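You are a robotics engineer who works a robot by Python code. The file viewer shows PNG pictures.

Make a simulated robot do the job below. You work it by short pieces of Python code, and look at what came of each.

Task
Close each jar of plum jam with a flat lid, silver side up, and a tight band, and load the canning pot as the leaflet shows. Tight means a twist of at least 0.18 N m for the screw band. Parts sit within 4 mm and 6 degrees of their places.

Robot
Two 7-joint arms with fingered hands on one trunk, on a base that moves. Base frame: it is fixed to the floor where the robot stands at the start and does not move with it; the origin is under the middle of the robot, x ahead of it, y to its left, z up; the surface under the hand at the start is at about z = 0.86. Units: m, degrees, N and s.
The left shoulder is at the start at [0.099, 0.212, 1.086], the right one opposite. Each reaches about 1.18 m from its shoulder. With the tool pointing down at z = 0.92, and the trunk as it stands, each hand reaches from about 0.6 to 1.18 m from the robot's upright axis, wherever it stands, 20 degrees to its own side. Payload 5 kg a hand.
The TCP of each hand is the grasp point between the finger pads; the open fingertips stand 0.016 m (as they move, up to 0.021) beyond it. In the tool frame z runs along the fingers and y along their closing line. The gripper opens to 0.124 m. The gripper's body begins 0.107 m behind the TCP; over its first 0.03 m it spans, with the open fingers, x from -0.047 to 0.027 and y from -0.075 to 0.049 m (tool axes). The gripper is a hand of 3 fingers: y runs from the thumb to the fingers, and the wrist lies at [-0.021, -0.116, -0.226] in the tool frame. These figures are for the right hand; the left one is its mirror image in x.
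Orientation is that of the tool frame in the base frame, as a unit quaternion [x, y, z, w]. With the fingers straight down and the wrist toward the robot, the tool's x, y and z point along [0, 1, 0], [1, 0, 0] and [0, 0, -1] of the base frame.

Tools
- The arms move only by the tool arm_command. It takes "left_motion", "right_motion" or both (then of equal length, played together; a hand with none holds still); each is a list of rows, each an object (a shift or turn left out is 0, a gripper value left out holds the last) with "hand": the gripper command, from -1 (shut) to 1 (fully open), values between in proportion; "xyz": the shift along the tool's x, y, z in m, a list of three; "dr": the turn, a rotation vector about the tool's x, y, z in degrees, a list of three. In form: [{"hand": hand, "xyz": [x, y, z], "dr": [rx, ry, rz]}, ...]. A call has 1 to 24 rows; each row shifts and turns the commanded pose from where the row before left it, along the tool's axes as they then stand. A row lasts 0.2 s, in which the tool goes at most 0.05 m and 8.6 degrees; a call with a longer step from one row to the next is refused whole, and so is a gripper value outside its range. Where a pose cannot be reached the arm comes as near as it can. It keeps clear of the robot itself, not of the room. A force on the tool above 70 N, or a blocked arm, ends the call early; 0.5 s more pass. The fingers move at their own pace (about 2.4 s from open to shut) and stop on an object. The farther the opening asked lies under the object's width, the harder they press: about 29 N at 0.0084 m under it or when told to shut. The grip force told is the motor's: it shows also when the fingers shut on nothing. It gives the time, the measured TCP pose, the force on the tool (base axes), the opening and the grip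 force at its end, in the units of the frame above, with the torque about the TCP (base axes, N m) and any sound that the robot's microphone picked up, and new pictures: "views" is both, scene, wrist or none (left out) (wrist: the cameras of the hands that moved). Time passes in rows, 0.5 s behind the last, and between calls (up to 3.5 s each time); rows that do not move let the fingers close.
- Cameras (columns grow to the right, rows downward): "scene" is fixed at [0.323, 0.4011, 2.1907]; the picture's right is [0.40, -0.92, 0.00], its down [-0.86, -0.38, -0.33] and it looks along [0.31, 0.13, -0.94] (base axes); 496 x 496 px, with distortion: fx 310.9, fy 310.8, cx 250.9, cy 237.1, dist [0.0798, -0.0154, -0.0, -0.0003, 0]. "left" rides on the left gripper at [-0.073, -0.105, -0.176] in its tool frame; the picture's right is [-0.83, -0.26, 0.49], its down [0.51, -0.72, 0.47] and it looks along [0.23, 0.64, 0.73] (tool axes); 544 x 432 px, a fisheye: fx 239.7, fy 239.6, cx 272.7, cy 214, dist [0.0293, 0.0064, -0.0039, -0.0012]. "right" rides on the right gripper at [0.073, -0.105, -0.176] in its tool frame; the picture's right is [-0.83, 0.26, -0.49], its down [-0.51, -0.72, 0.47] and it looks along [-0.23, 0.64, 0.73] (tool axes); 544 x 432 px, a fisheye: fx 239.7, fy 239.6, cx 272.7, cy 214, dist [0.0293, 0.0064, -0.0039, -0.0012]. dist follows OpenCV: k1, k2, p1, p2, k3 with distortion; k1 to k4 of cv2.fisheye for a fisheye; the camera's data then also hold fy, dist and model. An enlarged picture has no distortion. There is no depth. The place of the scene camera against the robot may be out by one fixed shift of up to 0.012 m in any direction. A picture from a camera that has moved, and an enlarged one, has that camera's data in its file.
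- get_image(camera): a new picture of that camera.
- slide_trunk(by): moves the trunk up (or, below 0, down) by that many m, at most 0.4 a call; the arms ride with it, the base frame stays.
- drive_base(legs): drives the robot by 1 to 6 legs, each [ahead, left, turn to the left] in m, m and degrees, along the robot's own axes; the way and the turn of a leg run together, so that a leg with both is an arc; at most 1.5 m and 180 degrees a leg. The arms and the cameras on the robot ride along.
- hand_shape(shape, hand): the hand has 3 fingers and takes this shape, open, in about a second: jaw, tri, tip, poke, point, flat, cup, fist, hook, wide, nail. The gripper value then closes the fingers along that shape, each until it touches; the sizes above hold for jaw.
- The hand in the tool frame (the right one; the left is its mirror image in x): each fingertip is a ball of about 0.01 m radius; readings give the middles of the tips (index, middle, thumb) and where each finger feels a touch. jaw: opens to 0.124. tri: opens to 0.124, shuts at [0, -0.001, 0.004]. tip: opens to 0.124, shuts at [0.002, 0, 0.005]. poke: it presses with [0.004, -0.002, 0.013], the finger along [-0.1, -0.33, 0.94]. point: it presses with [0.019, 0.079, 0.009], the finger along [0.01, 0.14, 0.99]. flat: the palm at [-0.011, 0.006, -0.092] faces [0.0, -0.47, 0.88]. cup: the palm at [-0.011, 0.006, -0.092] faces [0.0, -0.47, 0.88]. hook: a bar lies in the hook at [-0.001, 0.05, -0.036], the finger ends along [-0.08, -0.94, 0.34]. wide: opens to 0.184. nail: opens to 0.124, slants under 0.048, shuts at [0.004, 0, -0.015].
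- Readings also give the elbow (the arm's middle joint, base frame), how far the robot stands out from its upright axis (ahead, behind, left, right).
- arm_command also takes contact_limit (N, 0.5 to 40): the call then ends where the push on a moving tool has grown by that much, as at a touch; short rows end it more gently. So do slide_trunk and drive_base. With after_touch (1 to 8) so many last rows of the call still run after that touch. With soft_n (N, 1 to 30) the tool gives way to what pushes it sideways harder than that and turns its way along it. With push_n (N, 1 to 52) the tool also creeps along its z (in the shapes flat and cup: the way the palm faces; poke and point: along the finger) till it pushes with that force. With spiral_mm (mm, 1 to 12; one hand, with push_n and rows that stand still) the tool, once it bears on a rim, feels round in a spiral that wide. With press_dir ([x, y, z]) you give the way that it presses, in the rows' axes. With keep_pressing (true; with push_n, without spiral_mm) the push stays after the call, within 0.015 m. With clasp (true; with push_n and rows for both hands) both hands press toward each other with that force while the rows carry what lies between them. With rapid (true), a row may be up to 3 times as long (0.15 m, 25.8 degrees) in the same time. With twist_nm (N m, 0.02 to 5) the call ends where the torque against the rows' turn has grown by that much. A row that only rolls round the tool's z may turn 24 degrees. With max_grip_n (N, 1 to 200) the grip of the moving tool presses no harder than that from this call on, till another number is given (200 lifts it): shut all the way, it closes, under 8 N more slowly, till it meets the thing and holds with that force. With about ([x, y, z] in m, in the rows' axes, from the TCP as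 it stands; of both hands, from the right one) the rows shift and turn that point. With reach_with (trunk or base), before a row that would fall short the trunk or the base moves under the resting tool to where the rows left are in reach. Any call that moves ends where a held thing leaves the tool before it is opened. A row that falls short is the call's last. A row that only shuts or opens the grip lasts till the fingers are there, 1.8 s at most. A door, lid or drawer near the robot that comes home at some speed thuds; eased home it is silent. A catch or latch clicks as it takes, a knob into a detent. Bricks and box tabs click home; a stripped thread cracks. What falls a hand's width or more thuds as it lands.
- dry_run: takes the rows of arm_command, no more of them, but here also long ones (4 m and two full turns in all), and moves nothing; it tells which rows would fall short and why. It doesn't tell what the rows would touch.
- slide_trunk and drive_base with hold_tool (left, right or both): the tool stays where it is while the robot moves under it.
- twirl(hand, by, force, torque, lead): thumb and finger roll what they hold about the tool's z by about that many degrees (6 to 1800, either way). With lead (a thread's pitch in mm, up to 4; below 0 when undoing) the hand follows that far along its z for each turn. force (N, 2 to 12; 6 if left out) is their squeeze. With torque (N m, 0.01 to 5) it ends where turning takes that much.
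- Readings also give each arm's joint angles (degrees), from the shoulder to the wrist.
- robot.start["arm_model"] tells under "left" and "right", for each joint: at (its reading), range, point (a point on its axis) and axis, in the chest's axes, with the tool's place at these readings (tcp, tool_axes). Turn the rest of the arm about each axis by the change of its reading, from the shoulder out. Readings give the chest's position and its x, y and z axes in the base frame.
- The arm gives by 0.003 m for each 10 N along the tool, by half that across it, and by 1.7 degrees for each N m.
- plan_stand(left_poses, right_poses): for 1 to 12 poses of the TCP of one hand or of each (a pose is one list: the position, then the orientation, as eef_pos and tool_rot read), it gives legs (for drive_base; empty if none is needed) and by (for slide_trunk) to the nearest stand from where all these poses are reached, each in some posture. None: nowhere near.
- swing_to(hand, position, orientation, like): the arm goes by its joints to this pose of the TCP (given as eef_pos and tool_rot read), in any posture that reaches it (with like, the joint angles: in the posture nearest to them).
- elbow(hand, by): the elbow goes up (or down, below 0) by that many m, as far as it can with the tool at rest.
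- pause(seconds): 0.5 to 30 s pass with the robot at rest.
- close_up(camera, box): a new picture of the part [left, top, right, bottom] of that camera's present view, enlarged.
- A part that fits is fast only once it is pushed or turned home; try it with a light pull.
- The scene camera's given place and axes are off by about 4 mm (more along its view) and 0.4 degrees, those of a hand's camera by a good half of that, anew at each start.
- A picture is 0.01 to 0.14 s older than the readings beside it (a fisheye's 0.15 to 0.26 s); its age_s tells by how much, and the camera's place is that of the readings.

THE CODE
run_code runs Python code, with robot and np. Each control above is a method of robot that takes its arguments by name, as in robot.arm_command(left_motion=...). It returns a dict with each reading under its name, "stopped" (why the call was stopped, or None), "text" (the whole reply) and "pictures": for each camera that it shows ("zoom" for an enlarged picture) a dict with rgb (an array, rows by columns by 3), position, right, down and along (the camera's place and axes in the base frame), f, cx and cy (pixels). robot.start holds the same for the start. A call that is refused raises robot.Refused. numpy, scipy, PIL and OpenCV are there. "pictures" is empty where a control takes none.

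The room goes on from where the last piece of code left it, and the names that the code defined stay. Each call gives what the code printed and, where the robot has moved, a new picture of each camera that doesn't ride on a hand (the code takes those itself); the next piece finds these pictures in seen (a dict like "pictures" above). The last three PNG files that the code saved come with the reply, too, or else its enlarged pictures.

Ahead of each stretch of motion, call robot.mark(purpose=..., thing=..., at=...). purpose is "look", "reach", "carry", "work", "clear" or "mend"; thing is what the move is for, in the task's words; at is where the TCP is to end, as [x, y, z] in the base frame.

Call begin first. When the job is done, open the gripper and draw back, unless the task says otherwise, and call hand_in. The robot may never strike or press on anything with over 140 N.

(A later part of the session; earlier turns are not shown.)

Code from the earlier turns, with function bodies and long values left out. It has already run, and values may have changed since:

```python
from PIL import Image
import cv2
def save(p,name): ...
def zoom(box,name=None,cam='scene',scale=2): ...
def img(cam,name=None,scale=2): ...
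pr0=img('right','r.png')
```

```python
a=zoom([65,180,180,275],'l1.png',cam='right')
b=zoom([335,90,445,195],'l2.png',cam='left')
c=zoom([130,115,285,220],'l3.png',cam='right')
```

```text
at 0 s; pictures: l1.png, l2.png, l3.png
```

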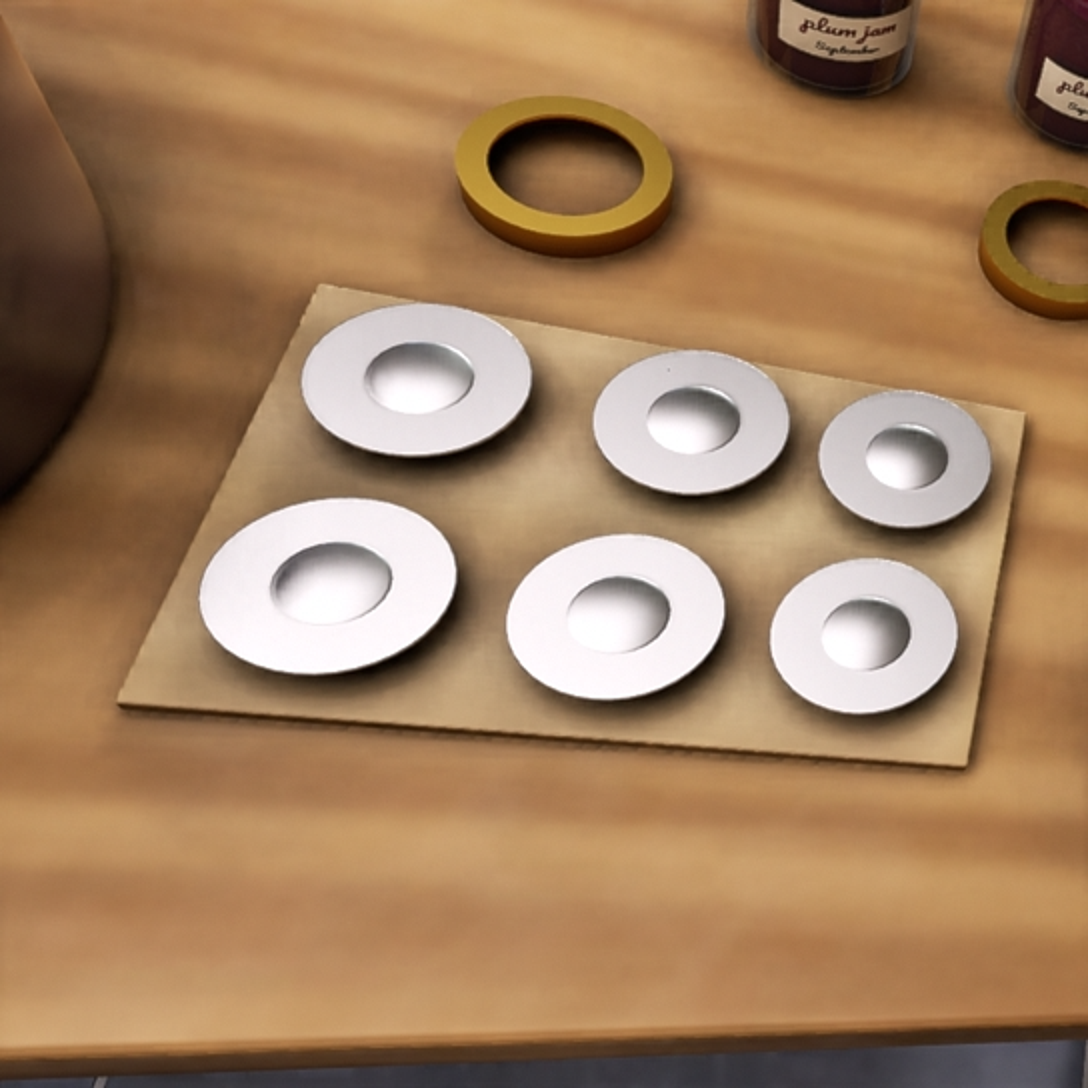

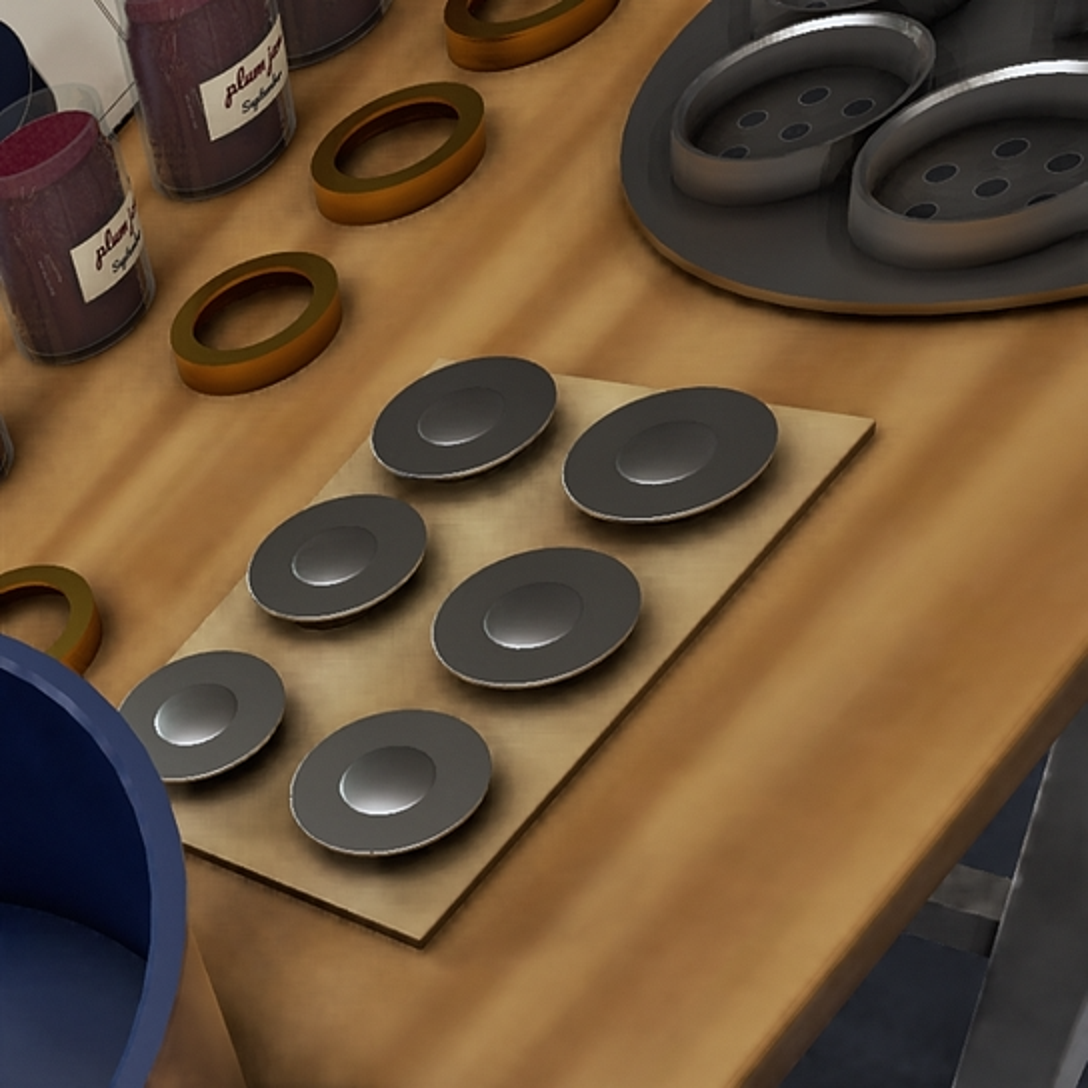

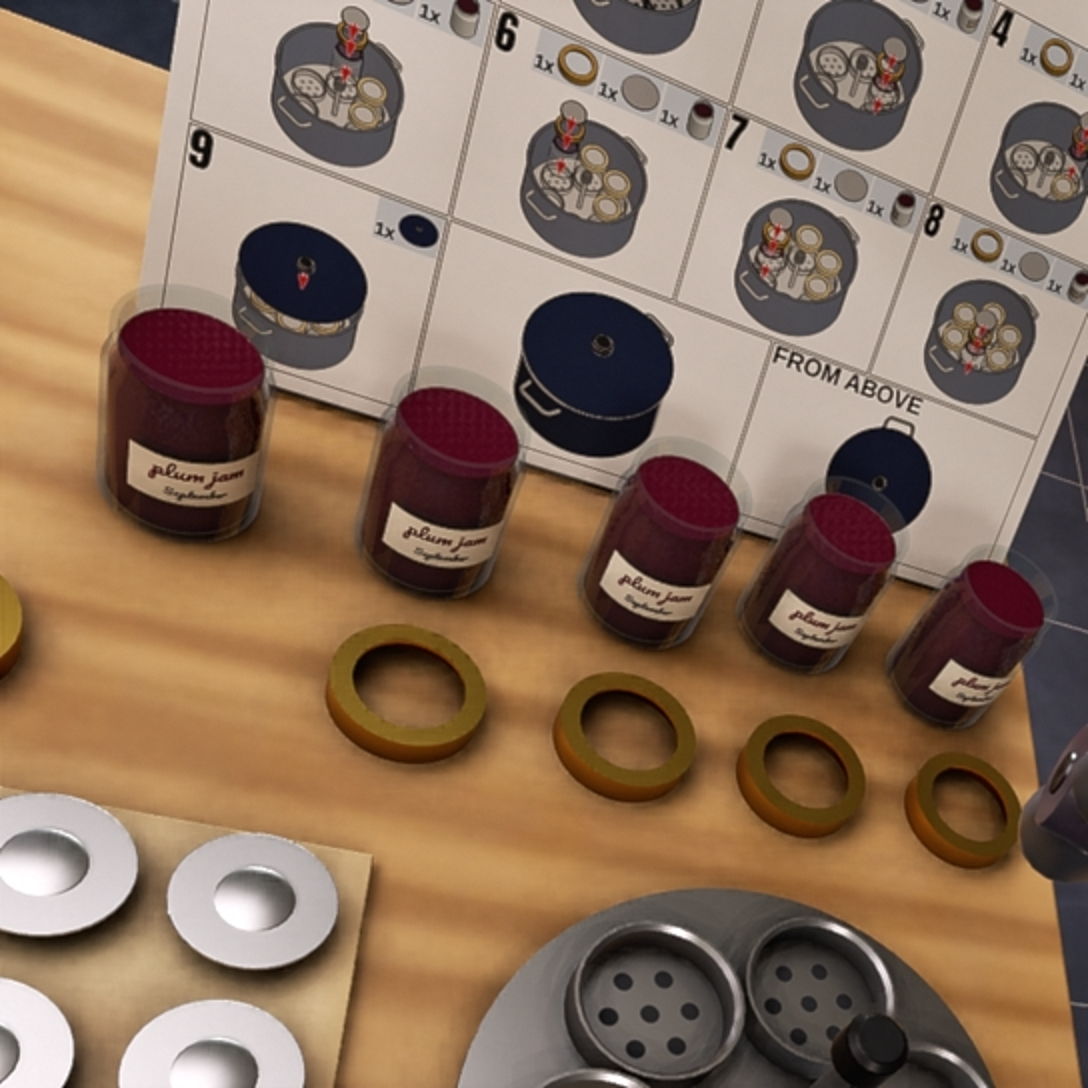

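```python
from scipy.spatial.transform import Rotation as Rot, Slerp
from scipy.optimize import least_squares
from scipy import ndimage as ndi
np.set_printoptions(precision=4,suppress=True,linewidth=160)
def ray(p,u,v):
    x=(u-p['cx'])/p['f']; y=(v-p['cy'])/p.get('fy',p['f'])
    if p.get('model')=='fisheye':
        xy=cv2.fisheye.undistortPoints(np.array([[[u,v]]],float),np.array([[p['f'],0,p['cx']],[0,p['fy'],p['cy']],[0,0,1]]),np.array(p['dist'],float))[0,0]; x,y=xy
    elif p.get('model')=='radial':
        xy=cv2.undistortPoints(np.array([[[u,v]]],float),np.array([[p['f'],0,p['cx']],[0,p['fy'],p['cy']],[0,0,1]]),np.array(p['dist'],float))[0,0]; x,y=xy
    d=p['right']*x+p['down']*y+p['along']
    return np.array(p['position']),d/np.linalg.norm(d)
def proj(p,P):
    P=np.atleast_2d(P)-p['position']
    X,Y,Z=P@p['right'],P@p['down'],P@p['along']
    if p.get('model')=='fisheye':
        r=np.hypot(X,Y); th=np.arctan2(r,Z); k=p['dist']
        td=th*(1+k[0]*th**2+k[1]*th**4+k[2]*th**6+k[3]*th**8)
        x=td*X/np.maximum(r,1e-9); y=td*Y/np.maximum(r,1e-9)
    else:
        x,y=X/Z,Y/Z
        if p.get('model')=='radial':
            k=p['dist']; r2=x*x+y*y; s=1+k[0]*r2+k[1]*r2*r2
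            x,y=x*s+2*k[2]*x*y+k[3]*(r2+2*x*x), y*s+k[2]*(r2+2*y*y)+2*k[3]*x*y
    return np.c_[x*p['f']+p['cx'],y*p.get('fy',p['f'])+p['cy']]
def onz(p,u,v,z):
    o,d=ray(p,u,v); return o+d*(z-o[2])/d[2]
def tri(rays):
    A=np.zeros((3,3));b=np.zeros(3)
    for o,d in rays:
        M=np.eye(3)-np.outer(d,d);A+=M;b+=M@o
    P=np.linalg.solve(A,b)
    return P,[np.linalg.norm(np.cross(P-o,d)) for o,d in rays]
def h(u): return (u+0.5)/2-0.5   # from doubled picture
Z={}
Z['s_lid']=zoom([296,235,356,295]); Z['s_rack']=zoom([352,238,422,308]); Z['s_jar']=zoom([312,195,422,250])
Z['r_lid']=zoom([65,180,180,275],cam='right'); Z['l_lid']=zoom([335,90,445,195],cam='left'); Z['r_jar']=zoom([130,115,285,220],cam='right')
for k in Z: print(k,Z[k]['rgb'].shape,Z[k]['f'],Z[k]['cx'],Z[k]['cy'],Z[k]['along'])
def T(*obs):
    P,e=tri([ray(Z[k],h(u),h(v)) for k,u,v in obs]); return P,np.array(e)
print('board corners')
print(T(('s_lid',60,221),('r_lid',318,285)))
print(T(('s_lid',76,737),('r_lid',118,702),('l_lid',420,937)),T(('r_lid',118,702),('l_lid',420,937)))
print(T(('s_lid',886,748),('r_lid',967,765),('l_lid',874,421)),T(('r_lid',967,765),('l_lid',874,421)))
print(T(('s_lid',840,235),('r_lid',1025,411)))
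print('lids')
for s,r,l in [((211,335),(417,379),(197,714)),((484,337),(692,421),(336,556)),((728,343),(905,458),(463,416)),((223,595),(330,584),(390,781)),((486,599),(617,615),(535,616)),((745,594),(864,635),(668,453))]:
    print(T(('s_lid',*s),('r_lid',*r),('l_lid',*l)),T(('r_lid',*r),('l_lid',*l)))
```

```text
s_lid (496, 496, 3) 2582.4 -371.5 17.1 [ 0.3052  0.1331 -0.9429]
s_rack (496, 496, 3) 2228.7 -710.7 -6.4 [ 0.3052  0.1331 -0.9429]
s_jar (496, 496, 3) 1445.4 -282.9 315.5 [ 0.3052  0.1331 -0.9429]
r_lid (544, 544, 3) 716.7 834.7 216.2 [ 0.6405 -0.2324 -0.732 ]
l_lid (544, 544, 3) 791.3 -210.6 575.4 [ 0.6407  0.2318 -0.732 ]
r_jar (544, 544, 3) 710.9 505.4 437.4 [ 0.6405 -0.2324 -0.732 ]
board corners
(array([0.7915, 0.3692, 0.8536]), array([0.002, 0.002]))
(array([0.6596, 0.3126, 0.8633]), array([0.0034, 0.0034, 0.0024])) (array([0.6589, 0.3106, 0.8649]), array([0.0022, 0.0022]))
(array([0.7419, 0.1187, 0.8596]), array([0.0026, 0.0032, 0.0016])) (array([0.7415, 0.1174, 0.8599]), array([0.0022, 0.0022]))
(array([0.8763, 0.1731, 0.848 ]), array([0.0003, 0.0003]))
lids
(array([0.7703, 0.3192, 0.8764]), array([0.003 , 0.003 , 0.0019])) (array([0.7682, 0.3176, 0.8785]), array([0.0017, 0.0017]))
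(array([0.7993, 0.253 , 0.8753]), array([0.0027, 0.0027, 0.0016])) (array([0.7975, 0.2518, 0.8769]), array([0.0015, 0.0015]))
(array([0.8236, 0.1932, 0.8749]), array([0.0027, 0.0027, 0.0015])) (array([0.8219, 0.1922, 0.8763]), array([0.0016, 0.0016]))
(array([0.7056, 0.2922, 0.8764]), array([0.003 , 0.0029, 0.0016])) (array([0.7041, 0.2907, 0.878 ]), array([0.0016, 0.0016]))
(array([0.7322, 0.2293, 0.8756]), array([0.0028, 0.0029, 0.0014])) (array([0.7309, 0.2281, 0.8768]), array([0.0017, 0.0017]))
(array([0.7607, 0.168 , 0.875 ]), array([0.0026, 0.0031, 0.0014])) (array([0.7596, 0.167 , 0.8759]), array([0.0019, 0.0019]))
at 0 s; pictures: 023_zoom.png, 024_zoom.png, 025_zoom.png
```

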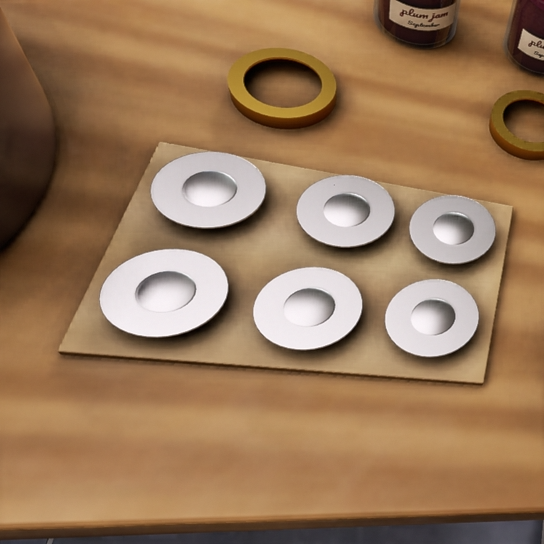

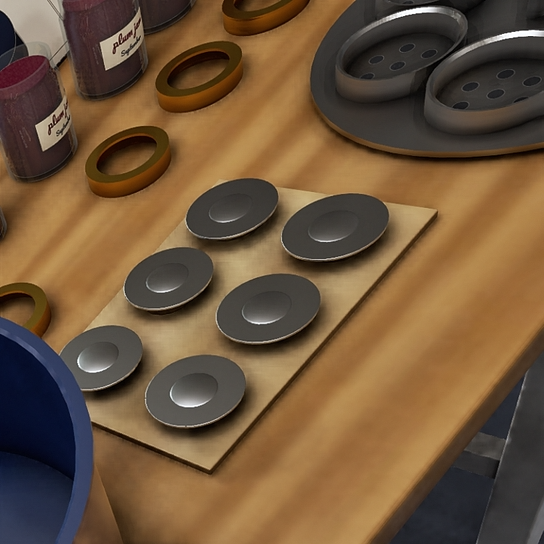

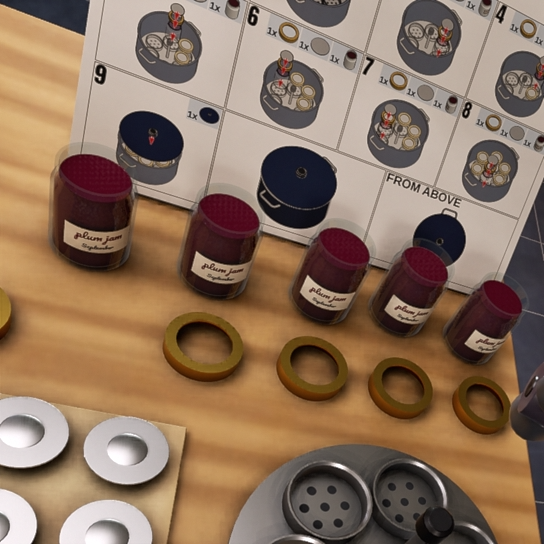

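```python
Z['r_rack']=zoom([178,208,283,313],'l1.png',cam='right')
Z['l_rack']=zoom([395,35,495,125],'l2.png',cam='left')
Z['l_jar']=zoom([298,25,418,145],'l3.png',cam='left')
```

```text
at 0 s; pictures: l1.png, l2.png, l3.png
```

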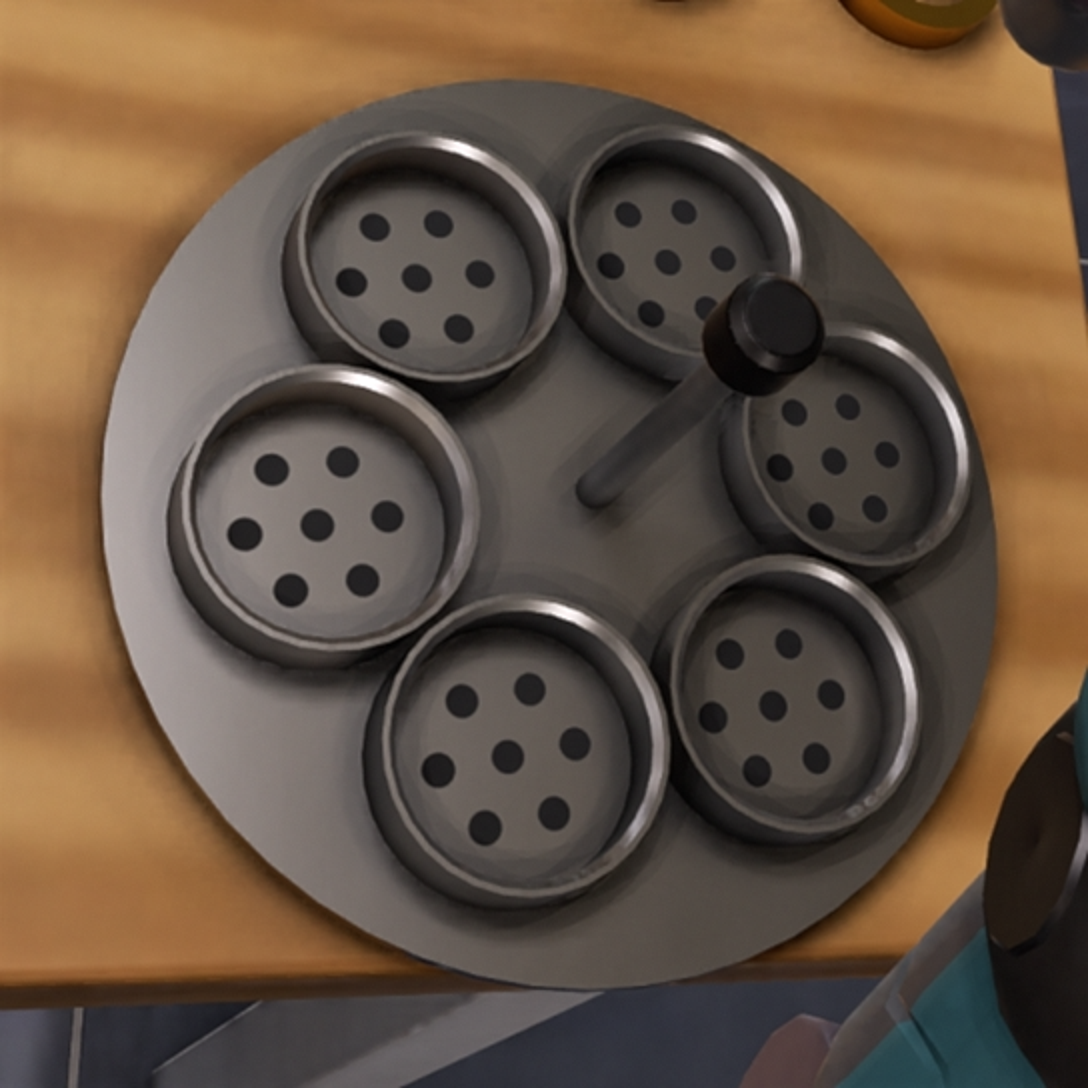

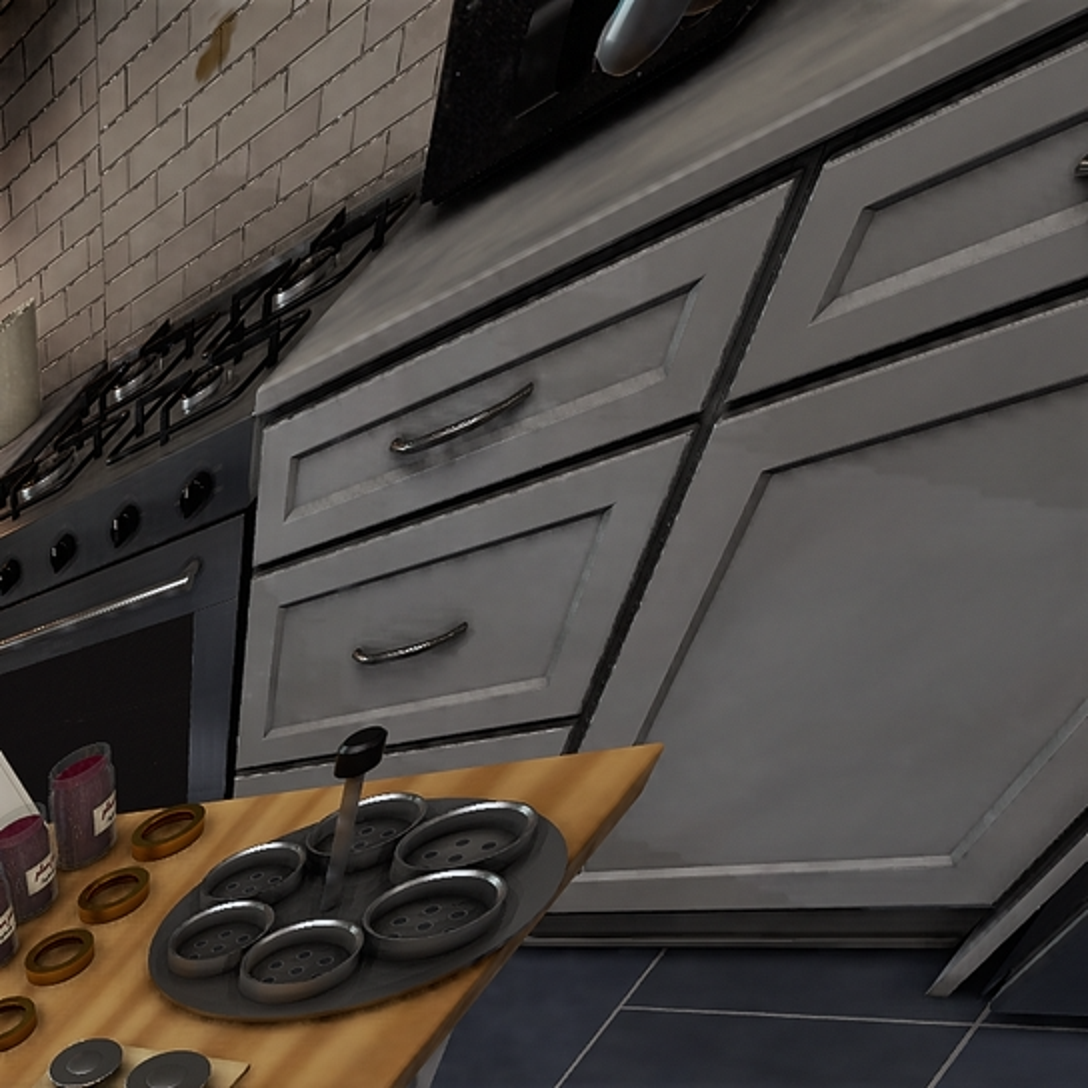

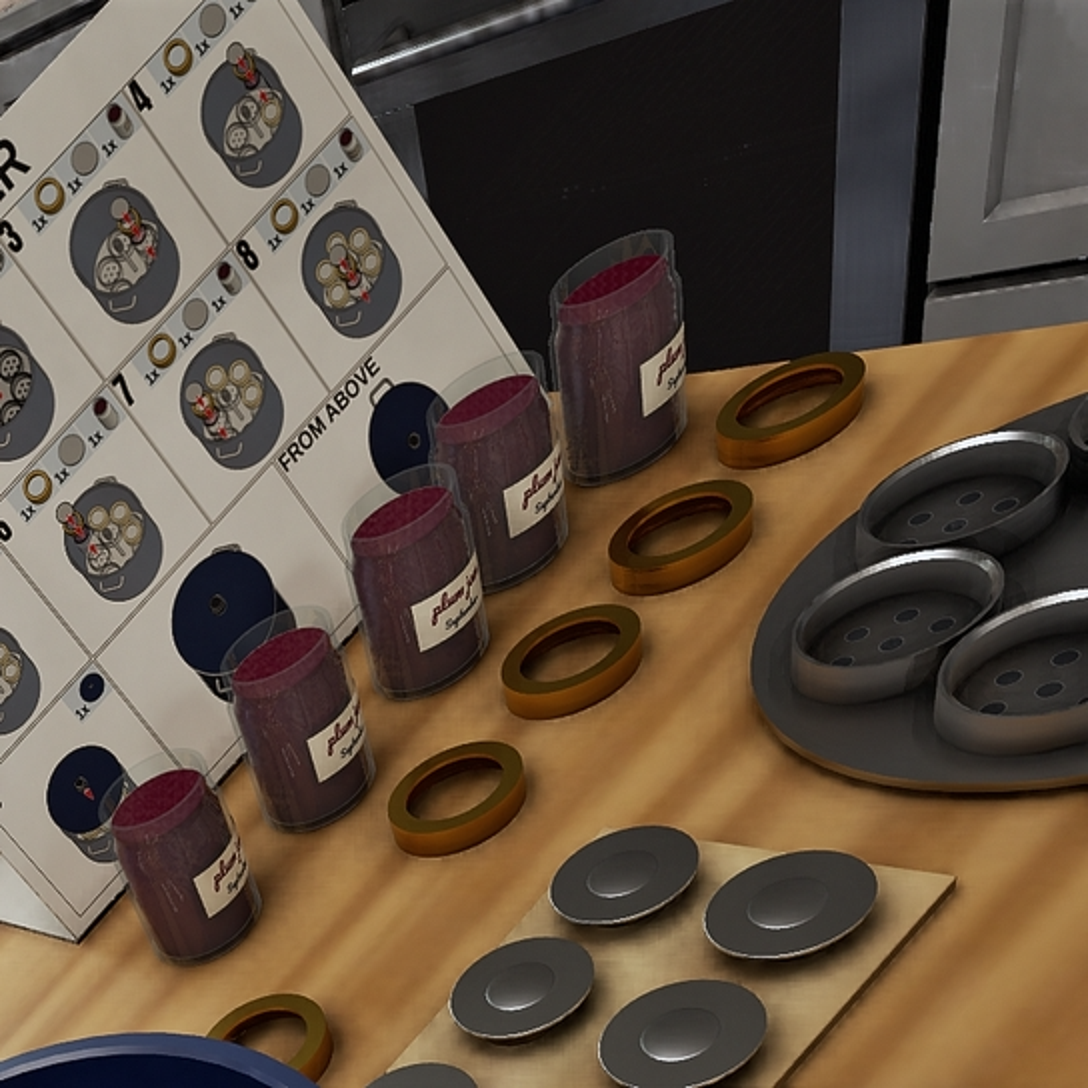

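```python
Z['s_pot']=zoom([225,210,305,295],'l1.png')
Z['l_pot']=zoom([220,120,390,290],'l2.png',cam='left')
Z['r_pot']=zoom([0,70,150,260],'l3.png',cam='right')
Z['s_cov']=zoom([230,160,300,230])
```

```text
at 0 s; pictures: l1.png, l2.png, l3.png
```

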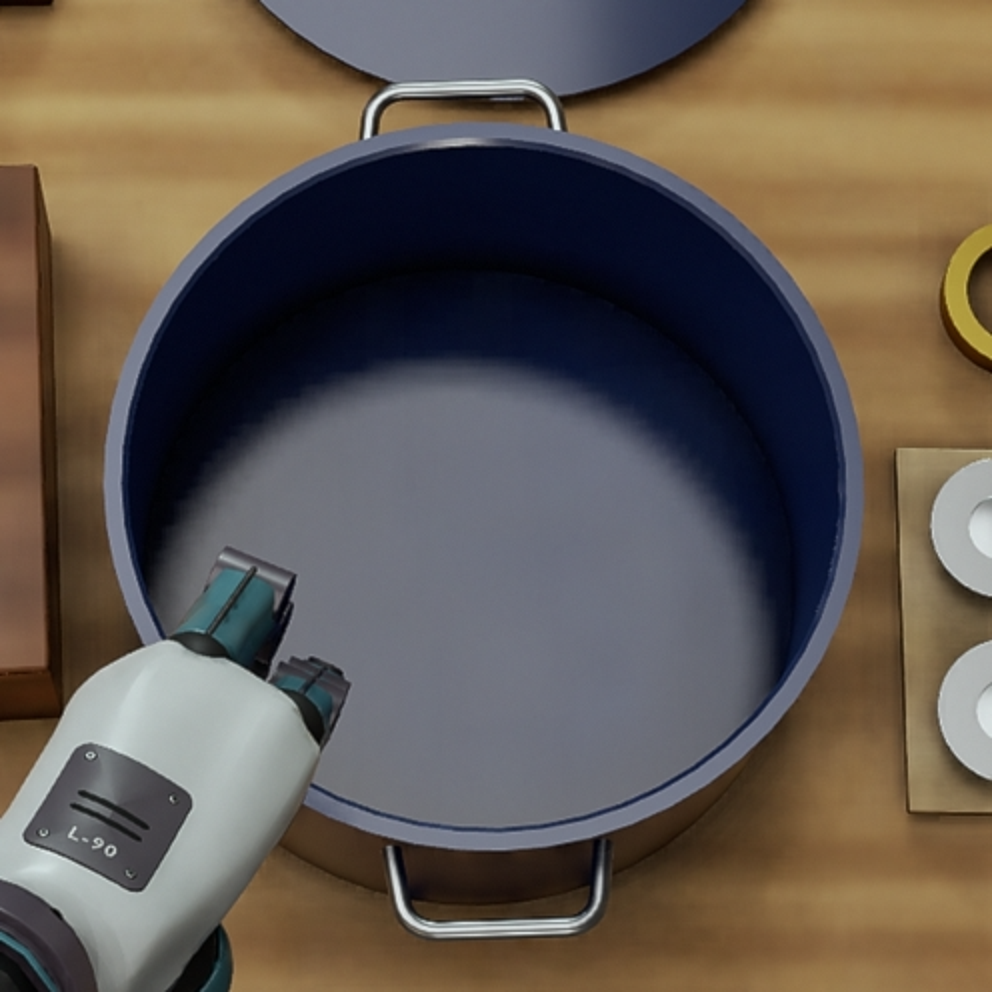

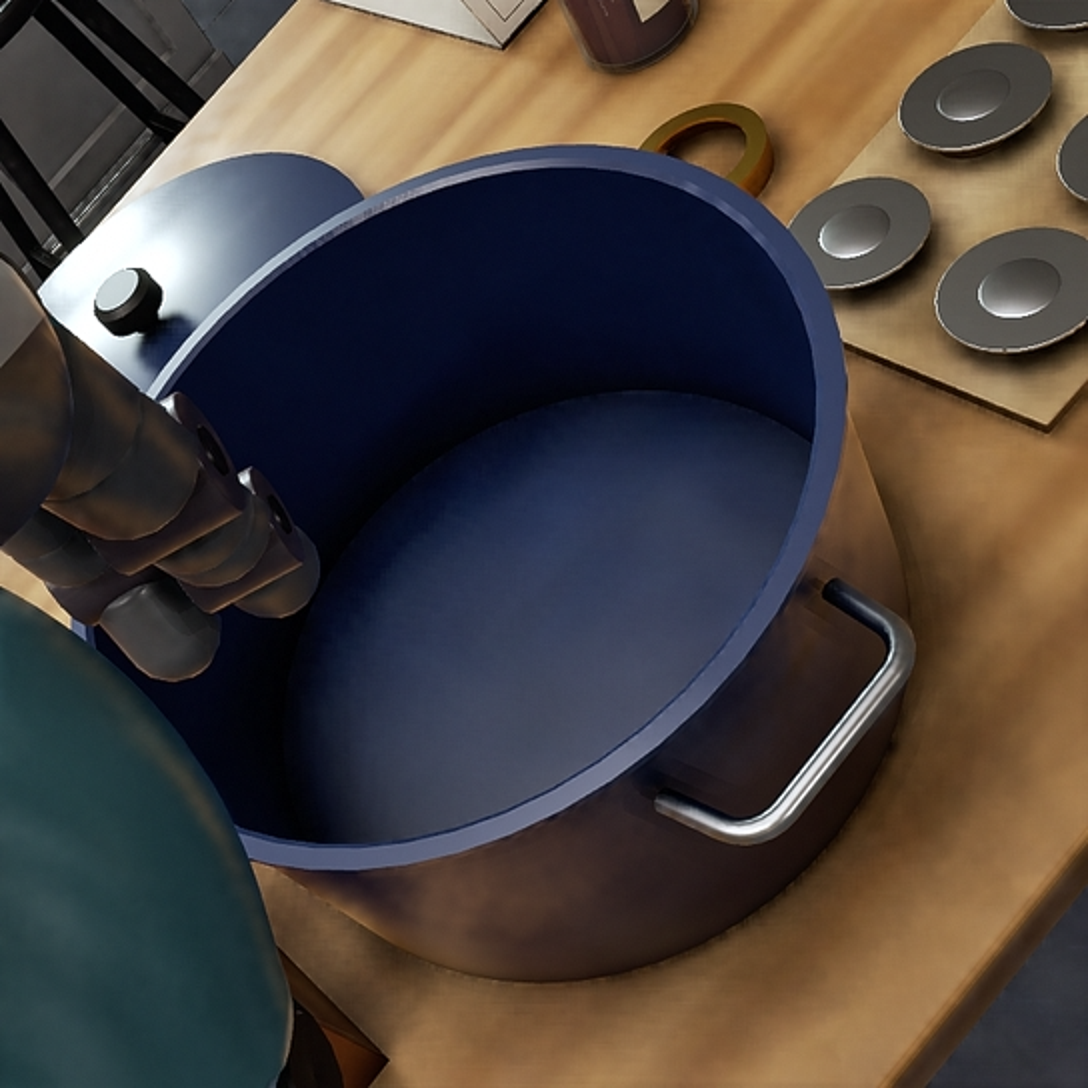

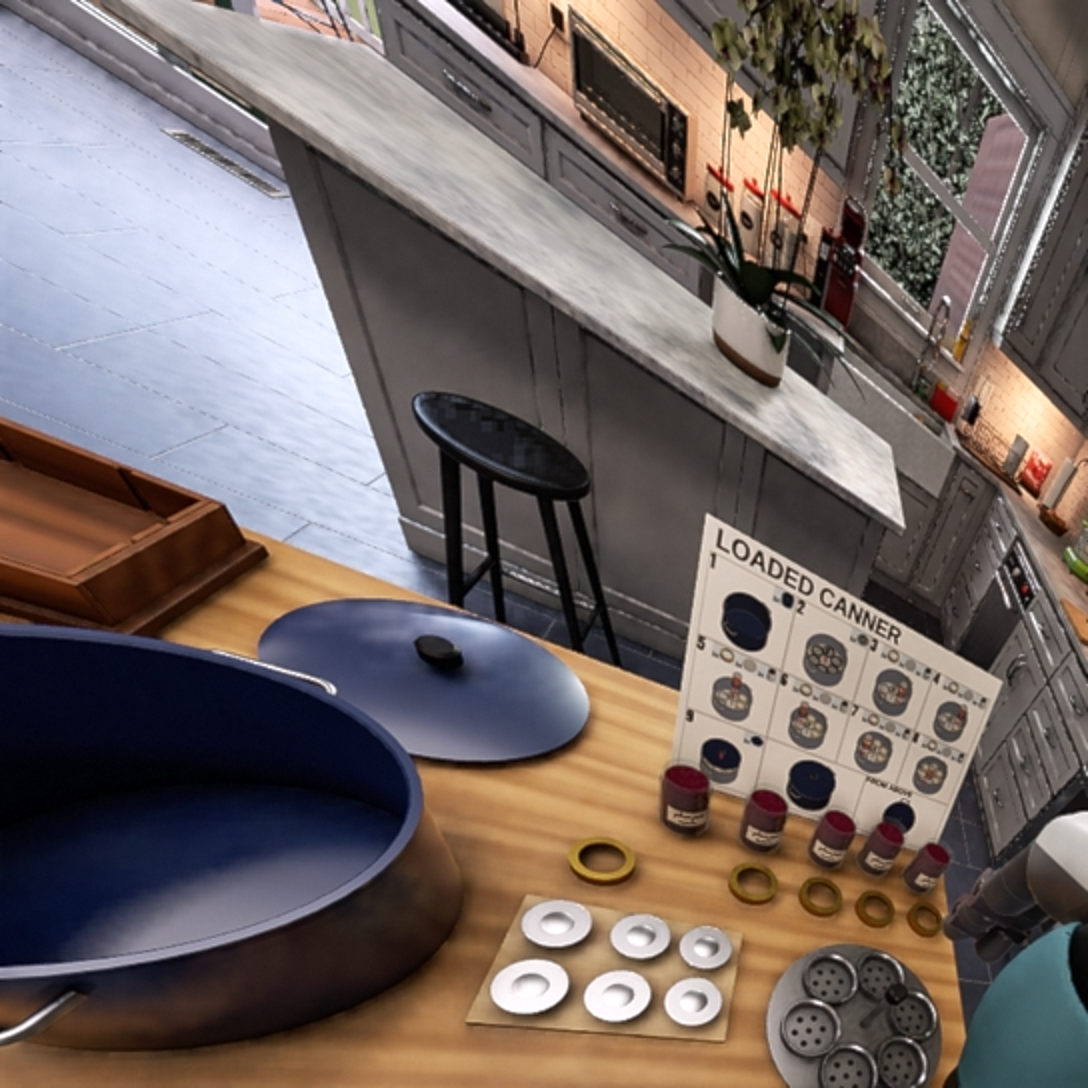

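```python
print('bands (top)')
for o in [[('s_jar',315,580),('r_jar',407,685),('l_jar',456,787)],[('s_jar',504,574),('r_jar',627,730),('l_jar',571,649)],[('s_jar',678,574),('r_jar',805,769),('l_jar',680,524)],[('s_jar',858,573),('r_jar',966,805),('l_jar',790,395)]]:
    print(T(*o))
print('jam')
for o in [[('s_jar',135,371),('r_jar',190,348),('l_jar',157,799)],[('s_jar',336,367),('r_jar',458,424),('l_jar',281,656)],[('s_jar',540,360),('r_jar',687,493),('l_jar',402,515)],[('s_jar',704,344),('r_jar',852,529),('l_jar',486,402)],[('s_jar',880,365),('r_jar',1004,594),('l_jar',613,282)]]:
    print(T(*o))
print('rack holes')
for o in [[('s_rack',326,325),('r_rack',416,278),('l_jar',898,643)],[('s_rack',547,279),('r_rack',667,261),('l_jar',956,525)],[('s_rack',728,447),('r_rack',834,461)],[('s_rack',690,668),('r_rack',773,706),('l_rack',461,855)],[('s_rack',464,717),('r_rack',508,757),('l_rack',431,919)],[('s_rack',282,542),('r_rack',316,524),('l_jar',1050,688)]]:
    print(T(*o))
print('knob',T(('s_rack',672,402),('r_rack',778,318),('l_rack',363,740)))
print('cover knob',T(('l_pot',122,291),('r_pot',437,646)))
print('pot', T(('s_pot',485,484),('l_pot',490,490)))
Z['s_band0']=zoom([298,222,324,248]); Z['s_band5']=zoom([133,204,159,230]); Z['s_jar5']=zoom([50,255,82,287])
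for k in ['s_cov','s_jar5']:
    Image.fromarray(Z[k]['rgb']).resize((992,992),Image.BICUBIC).save(k+'.png')
```

```text
bands (top)
(array([0.945 , 0.2012, 0.868 ]), array([0.004 , 0.0027, 0.0026]))
(array([0.9853, 0.1175, 0.867 ]), array([0.0038, 0.003 , 0.0022]))
(array([1.02  , 0.0394, 0.8665]), array([0.0035, 0.0028, 0.0019]))
(array([ 1.0552, -0.0406,  0.8671]), array([0.0033, 0.0032, 0.0017]))
jam
(array([0.9812, 0.323 , 0.9349]), array([0.003 , 0.0017, 0.0026]))
(array([1.0223, 0.236 , 0.9345]), array([0.0027, 0.0008, 0.0024]))
(array([1.0653, 0.1479, 0.9326]), array([0.0026, 0.0016, 0.002 ]))
(array([1.1057, 0.0785, 0.9328]), array([0.002 , 0.0015, 0.0012]))
(array([ 1.1284, -0.0018,  0.9323]), array([0.0025, 0.0013, 0.0015]))
rack holes
(array([0.8655, 0.0489, 0.8627]), array([0.0031, 0.0022, 0.0012]))
(array([ 0.908 , -0.0092,  0.8621]), array([0.0023, 0.0026, 0.0011]))
(array([ 0.8901, -0.0827,  0.8369]), array([0.0021, 0.0021]))
(array([ 0.8055, -0.0802,  0.8652]), array([0.0032, 0.0032, 0.0004]))
(array([ 0.7627, -0.0209,  0.8698]), array([0.0034, 0.0036, 0.0009]))
(array([0.7948, 0.0427, 0.8635]), array([0.0025, 0.0032, 0.0015]))
knob (array([ 0.8385, -0.0168,  0.9723]), array([0.0021, 0.0021, 0.0006]))
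cover knob (array([0.9724, 0.604 , 0.9114]), array([0.0005, 0.0005]))
pot (array([0.688 , 0.4898, 0.9535]), array([0.011, 0.011]))
at 0 s; pictures: s_cov.png, s_jar5.png
```

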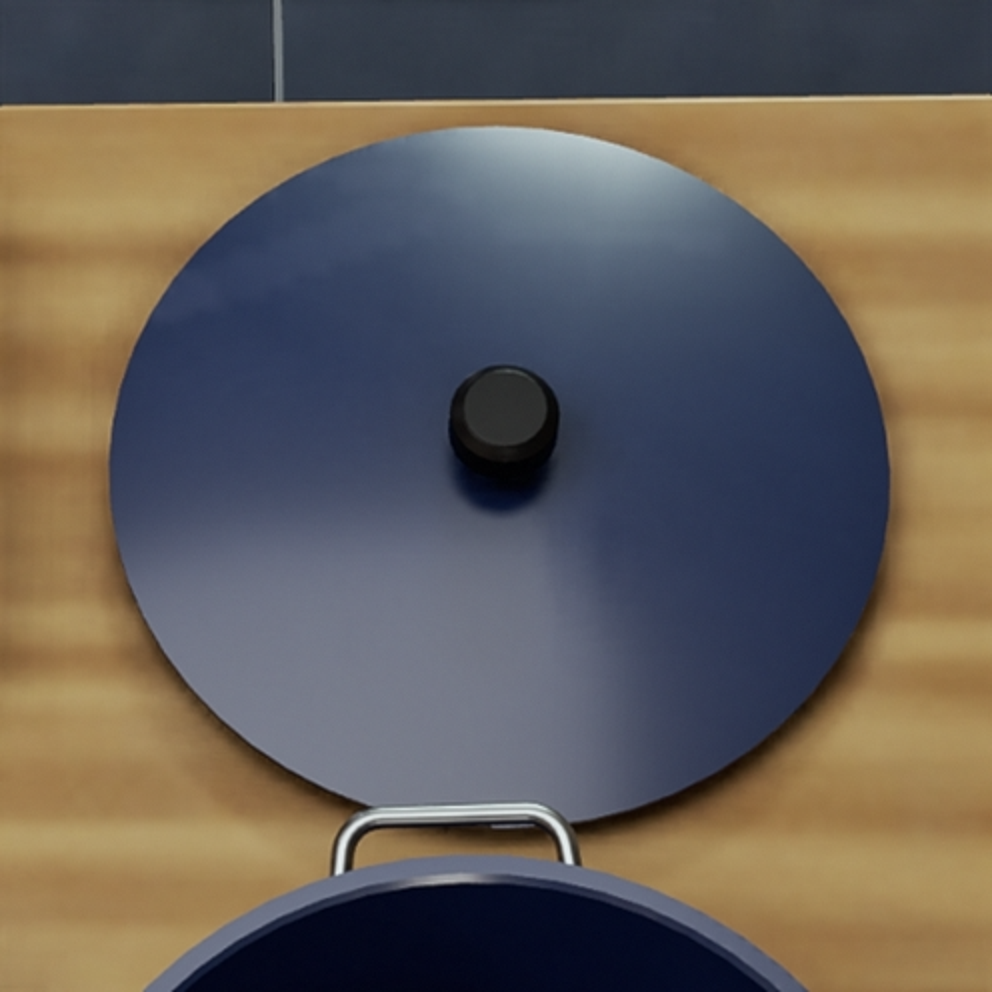

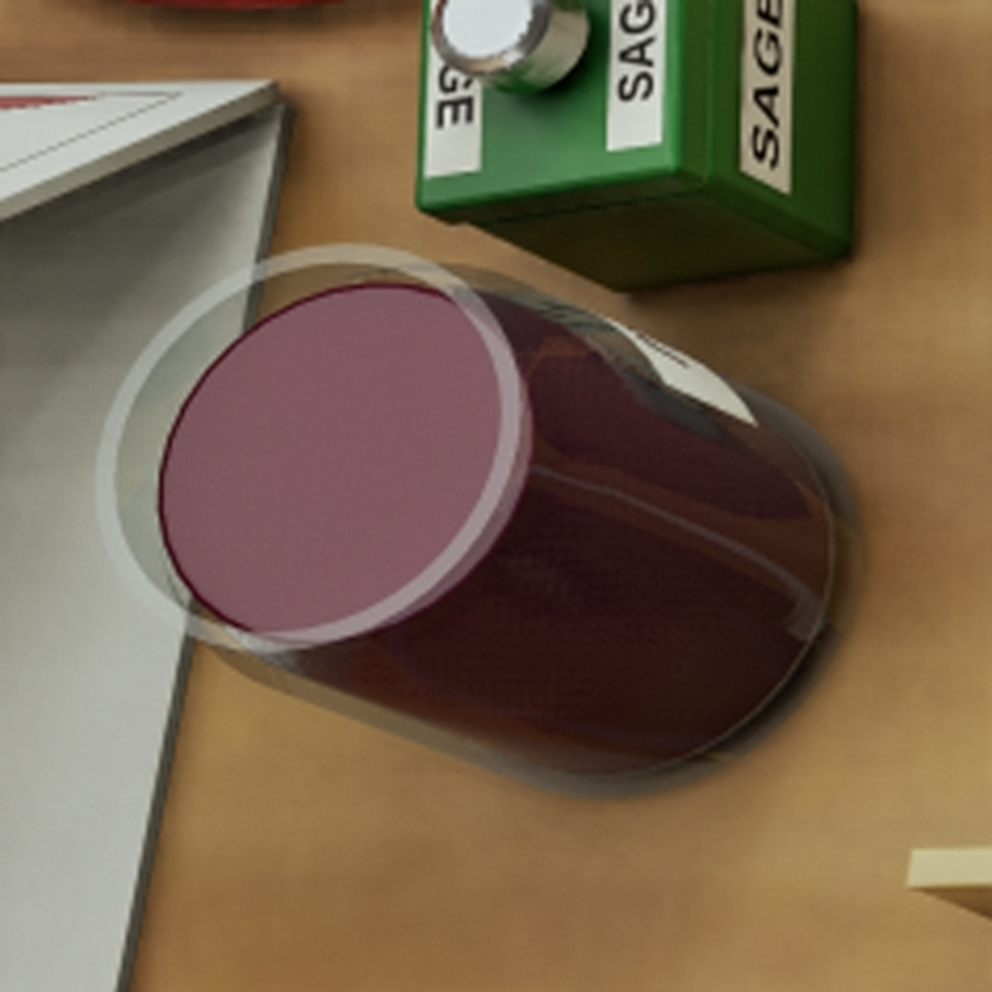

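```python
def circ(c,r,n=72):
    a=np.linspace(0,2*np.pi,n,endpoint=False)
    return np.c_[c[0]+r*np.cos(a),c[1]+r*np.sin(a),np.full(n,c[2])]
def overlay(p,circles=(),pts=(),name='o.png',scale=2,pts3=()):
    im=cv2.resize(p['rgb'],None,fx=scale,fy=scale,interpolation=cv2.INTER_CUBIC).copy()
    S=lambda q:(np.asarray(q)+0.5)*scale-0.5
    for c,r in circles:
        q=S(proj(p,circ(c,r,60)))
        for a in q:
            if np.all(np.abs(a)<1e4): cv2.circle(im,tuple(int(round(x)) for x in a),1,(0,255,0),-1)
    for a in pts:
        cv2.circle(im,tuple(int(round(x)) for x in S(a)),1,(255,0,0),-1)
    for a in pts3:
        cv2.circle(im,tuple(int(round(x)) for x in S(proj(p,a)[0])),3,(0,255,255),-1)
    Image.fromarray(im).save(name)
def snap(p,c,r,w=6,n=90,feat=None,pol=0,thr=2.0):
    im=p['rgb'].astype(float)
    if feat is not None: im=feat(im)[...,None]
    im=ndi.gaussian_filter(im,(0.7,0.7,0))
    q=proj(p,circ(c,r,n)); t=np.roll(q,-1,0)-np.roll(q,1,0); nn=np.c_[t[:,1],-t[:,0]]; nn/=np.linalg.norm(nn,axis=1)[:,None]
    if np.mean(np.sum(nn*(q-q.mean(0)),1))<0: nn=-nn
    s=np.arange(-w,w+.01,0.25); out=[]
    H,W=im.shape[:2]
    for a,b in zip(q,nn):
        L=a+s[:,None]*b
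        if L.min()<1 or L[:,0].max()>W-2 or L[:,1].max()>H-2: continue
        v=np.stack([ndi.map_coordinates(im[...,k],[L[:,1],L[:,0]],order=1) for k in range(im.shape[2])],1)
        g=ndi.gaussian_filter1d(v,2,axis=0,order=1,mode='nearest')*4
        m=np.linalg.norm(g,axis=1) if pol==0 else pol*g.mean(1)
        i=np.argmax(m)
        if 0<i<len(s)-1 and m[i]>thr: out.append(L[i])
    return np.array(out)
def rays(p,uv):
    uv=np.asarray(uv,float)
    if p.get('model'): return np.array([ray(p,*q)[1] for q in uv])
    d=np.outer((uv[:,0]-p['cx'])/p['f'],p['right'])+np.outer((uv[:,1]-p['cy'])/p['f'],p['down'])+p['along']
    return d/np.linalg.norm(d,axis=1)[:,None]
def cres(o,D,c,r):
    # angular distance of rays D from circle
    t=(c[2]-o[2])/D[:,2]; P=o+D*t[:,None]; e=P[:,:2]-np.array(c[:2]); rr=np.linalg.norm(e,axis=1); n=e/rr[:,None]
    tang=np.c_[-n[:,1],n[:,0],0*rr]; N=np.cross(tang,D); N/=np.linalg.norm(N,axis=1)[:,None]
    return (rr-r)*np.abs(N[:,0]*n[:,0]+N[:,1]*n[:,1])/t
def fit1(p,c,r,ws=(10,4,2),freer=True,**kw):
    c=np.array(c,float)
    for w in ws:
        e=snap(p,c,r,w=w,**kw); D=rays(p,e); o=np.array(p['position'])
        if freer:
            s=least_squares(lambda x:cres(o,D,[x[0],x[1],c[2]],x[2])*p['f'],[c[0],c[1],r],loss='cauchy',f_scale=0.5,x_scale=1e-3); c[:2]=s.x[:2]; r=s.x[2]
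        else:
            s=least_squares(lambda x:cres(o,D,[x[0],x[1],c[2]],r)*p['f'],[c[0],c[1]],loss='cauchy',f_scale=0.5,x_scale=1e-3); c[:2]=s.x[:2]
    k=np.abs(s.fun)<1.0
    return c,r,e[k],np.sqrt(np.mean(s.fun[k]**2))
OBS=[] # (pic, name, edge points)
lidpix=[((211,335),(417,379),(197,714)),((484,337),(692,421),(336,556)),((728,343),(905,458),(463,416)),((223,595),(330,584),(390,781)),((486,599),(617,615),(535,616)),((745,594),(864,635),(668,453))]
show={}
for i,px in enumerate(lidpix):
    for k,q in zip(['s_lid','r_lid','l_lid'],px):
        c=onz(Z[k],h(q[0]),h(q[1]),0.876)
        c,r,e,rms=fit1(Z[k],c,0.027,ws=(6,3,2)); print(i,k,c,round(r,4),len(e),round(rms,2)); OBS.append((k,('lid',i),e)); show.setdefault(k,[]).extend(e)
bandpix=[[('s_jar',315,580),('r_jar',407,685),('l_jar',456,787)],[('s_jar',504,574),('r_jar',627,730),('l_jar',571,649)],[('s_jar',678,574),('r_jar',805,769),('l_jar',680,524)],[('s_jar',858,573),('r_jar',966,805),('l_jar',790,395)]]
for i,o in enumerate(bandpix):
    for k,u,v in o:
        c=onz(Z[k],h(u),h(v),0.868)
        c,r,e,rms=fit1(Z[k],c,0.0225,ws=(3,2,2)); print('band',i+1,k,c,round(r,4),len(e),round(rms,2)); OBS.append((k,('bandin',i+1),e)); show.setdefault(k,[]).extend(e)
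for k in ['l_lid','r_jar','l_jar']: overlay(Z[k],pts=show[k],name=k+'.png')
```

```text
0 s_lid [0.7723 0.322  0.876 ] 0.0272 90 0.31
0 r_lid [0.7686 0.3171 0.876 ] 0.0273 90 0.21
0 l_lid [0.7724 0.3181 0.876 ] 0.0275 75 0.33
1 s_lid [0.8006 0.2558 0.876 ] 0.0272 84 0.3
1 r_lid [0.7972 0.2508 0.876 ] 0.0273 90 0.24
1 l_lid [0.8004 0.2522 0.876 ] 0.0274 85 0.37
2 s_lid [0.8246 0.196  0.876 ] 0.0273 82 0.44
2 r_lid [0.8212 0.1909 0.876 ] 0.0272 88 0.31
2 l_lid [0.8241 0.1928 0.876 ] 0.0273 85 0.37
3 s_lid [0.7073 0.295  0.876 ] 0.0272 90 0.26
3 r_lid [0.7037 0.2901 0.876 ] 0.0273 90 0.1
3 l_lid [0.7078 0.2911 0.876 ] 0.0273 89 0.31
4 s_lid [0.7334 0.2319 0.876 ] 0.0272 90 0.32
4 r_lid [0.7301 0.227  0.876 ] 0.0273 90 0.12
4 l_lid [0.7337 0.2286 0.876 ] 0.0274 86 0.33
5 s_lid [0.7617 0.1707 0.876 ] 0.0273 86 0.41
5 r_lid [0.7585 0.1656 0.876 ] 0.0272 90 0.18
5 l_lid [0.7617 0.1679 0.876 ] 0.0274 90 0.37
band 1 s_jar [0.9464 0.2032 0.868 ] 0.022 85 0.18
band 1 r_jar [0.9427 0.1991 0.868 ] 0.0217 86 0.32
band 1 l_jar [0.9466 0.1995 0.868 ] 0.0211 90 0.32
band 2 s_jar [0.9855 0.1199 0.868 ] 0.0219 89 0.17
band 2 r_jar [0.982  0.1157 0.868 ] 0.0216 90 0.36
band 2 l_jar [0.9854 0.1168 0.868 ] 0.021 90 0.31
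band 3 s_jar [1.0191 0.042  0.868 ] 0.0218 90 0.27
band 3 r_jar [1.0159 0.0377 0.868 ] 0.0215 90 0.36
band 3 l_jar [1.0188 0.0395 0.868 ] 0.0208 90 0.28
band 4 s_jar [ 1.0554 -0.0384  0.868 ] 0.0218 90 0.25
band 4 r_jar [ 1.0525 -0.0428  0.868 ] 0.0214 86 0.38
band 4 l_jar [ 1.0549 -0.0403  0.868 ] 0.0207 90 0.29
at 0 s; pictures: l_lid.png, r_jar.png, l_jar.png
```

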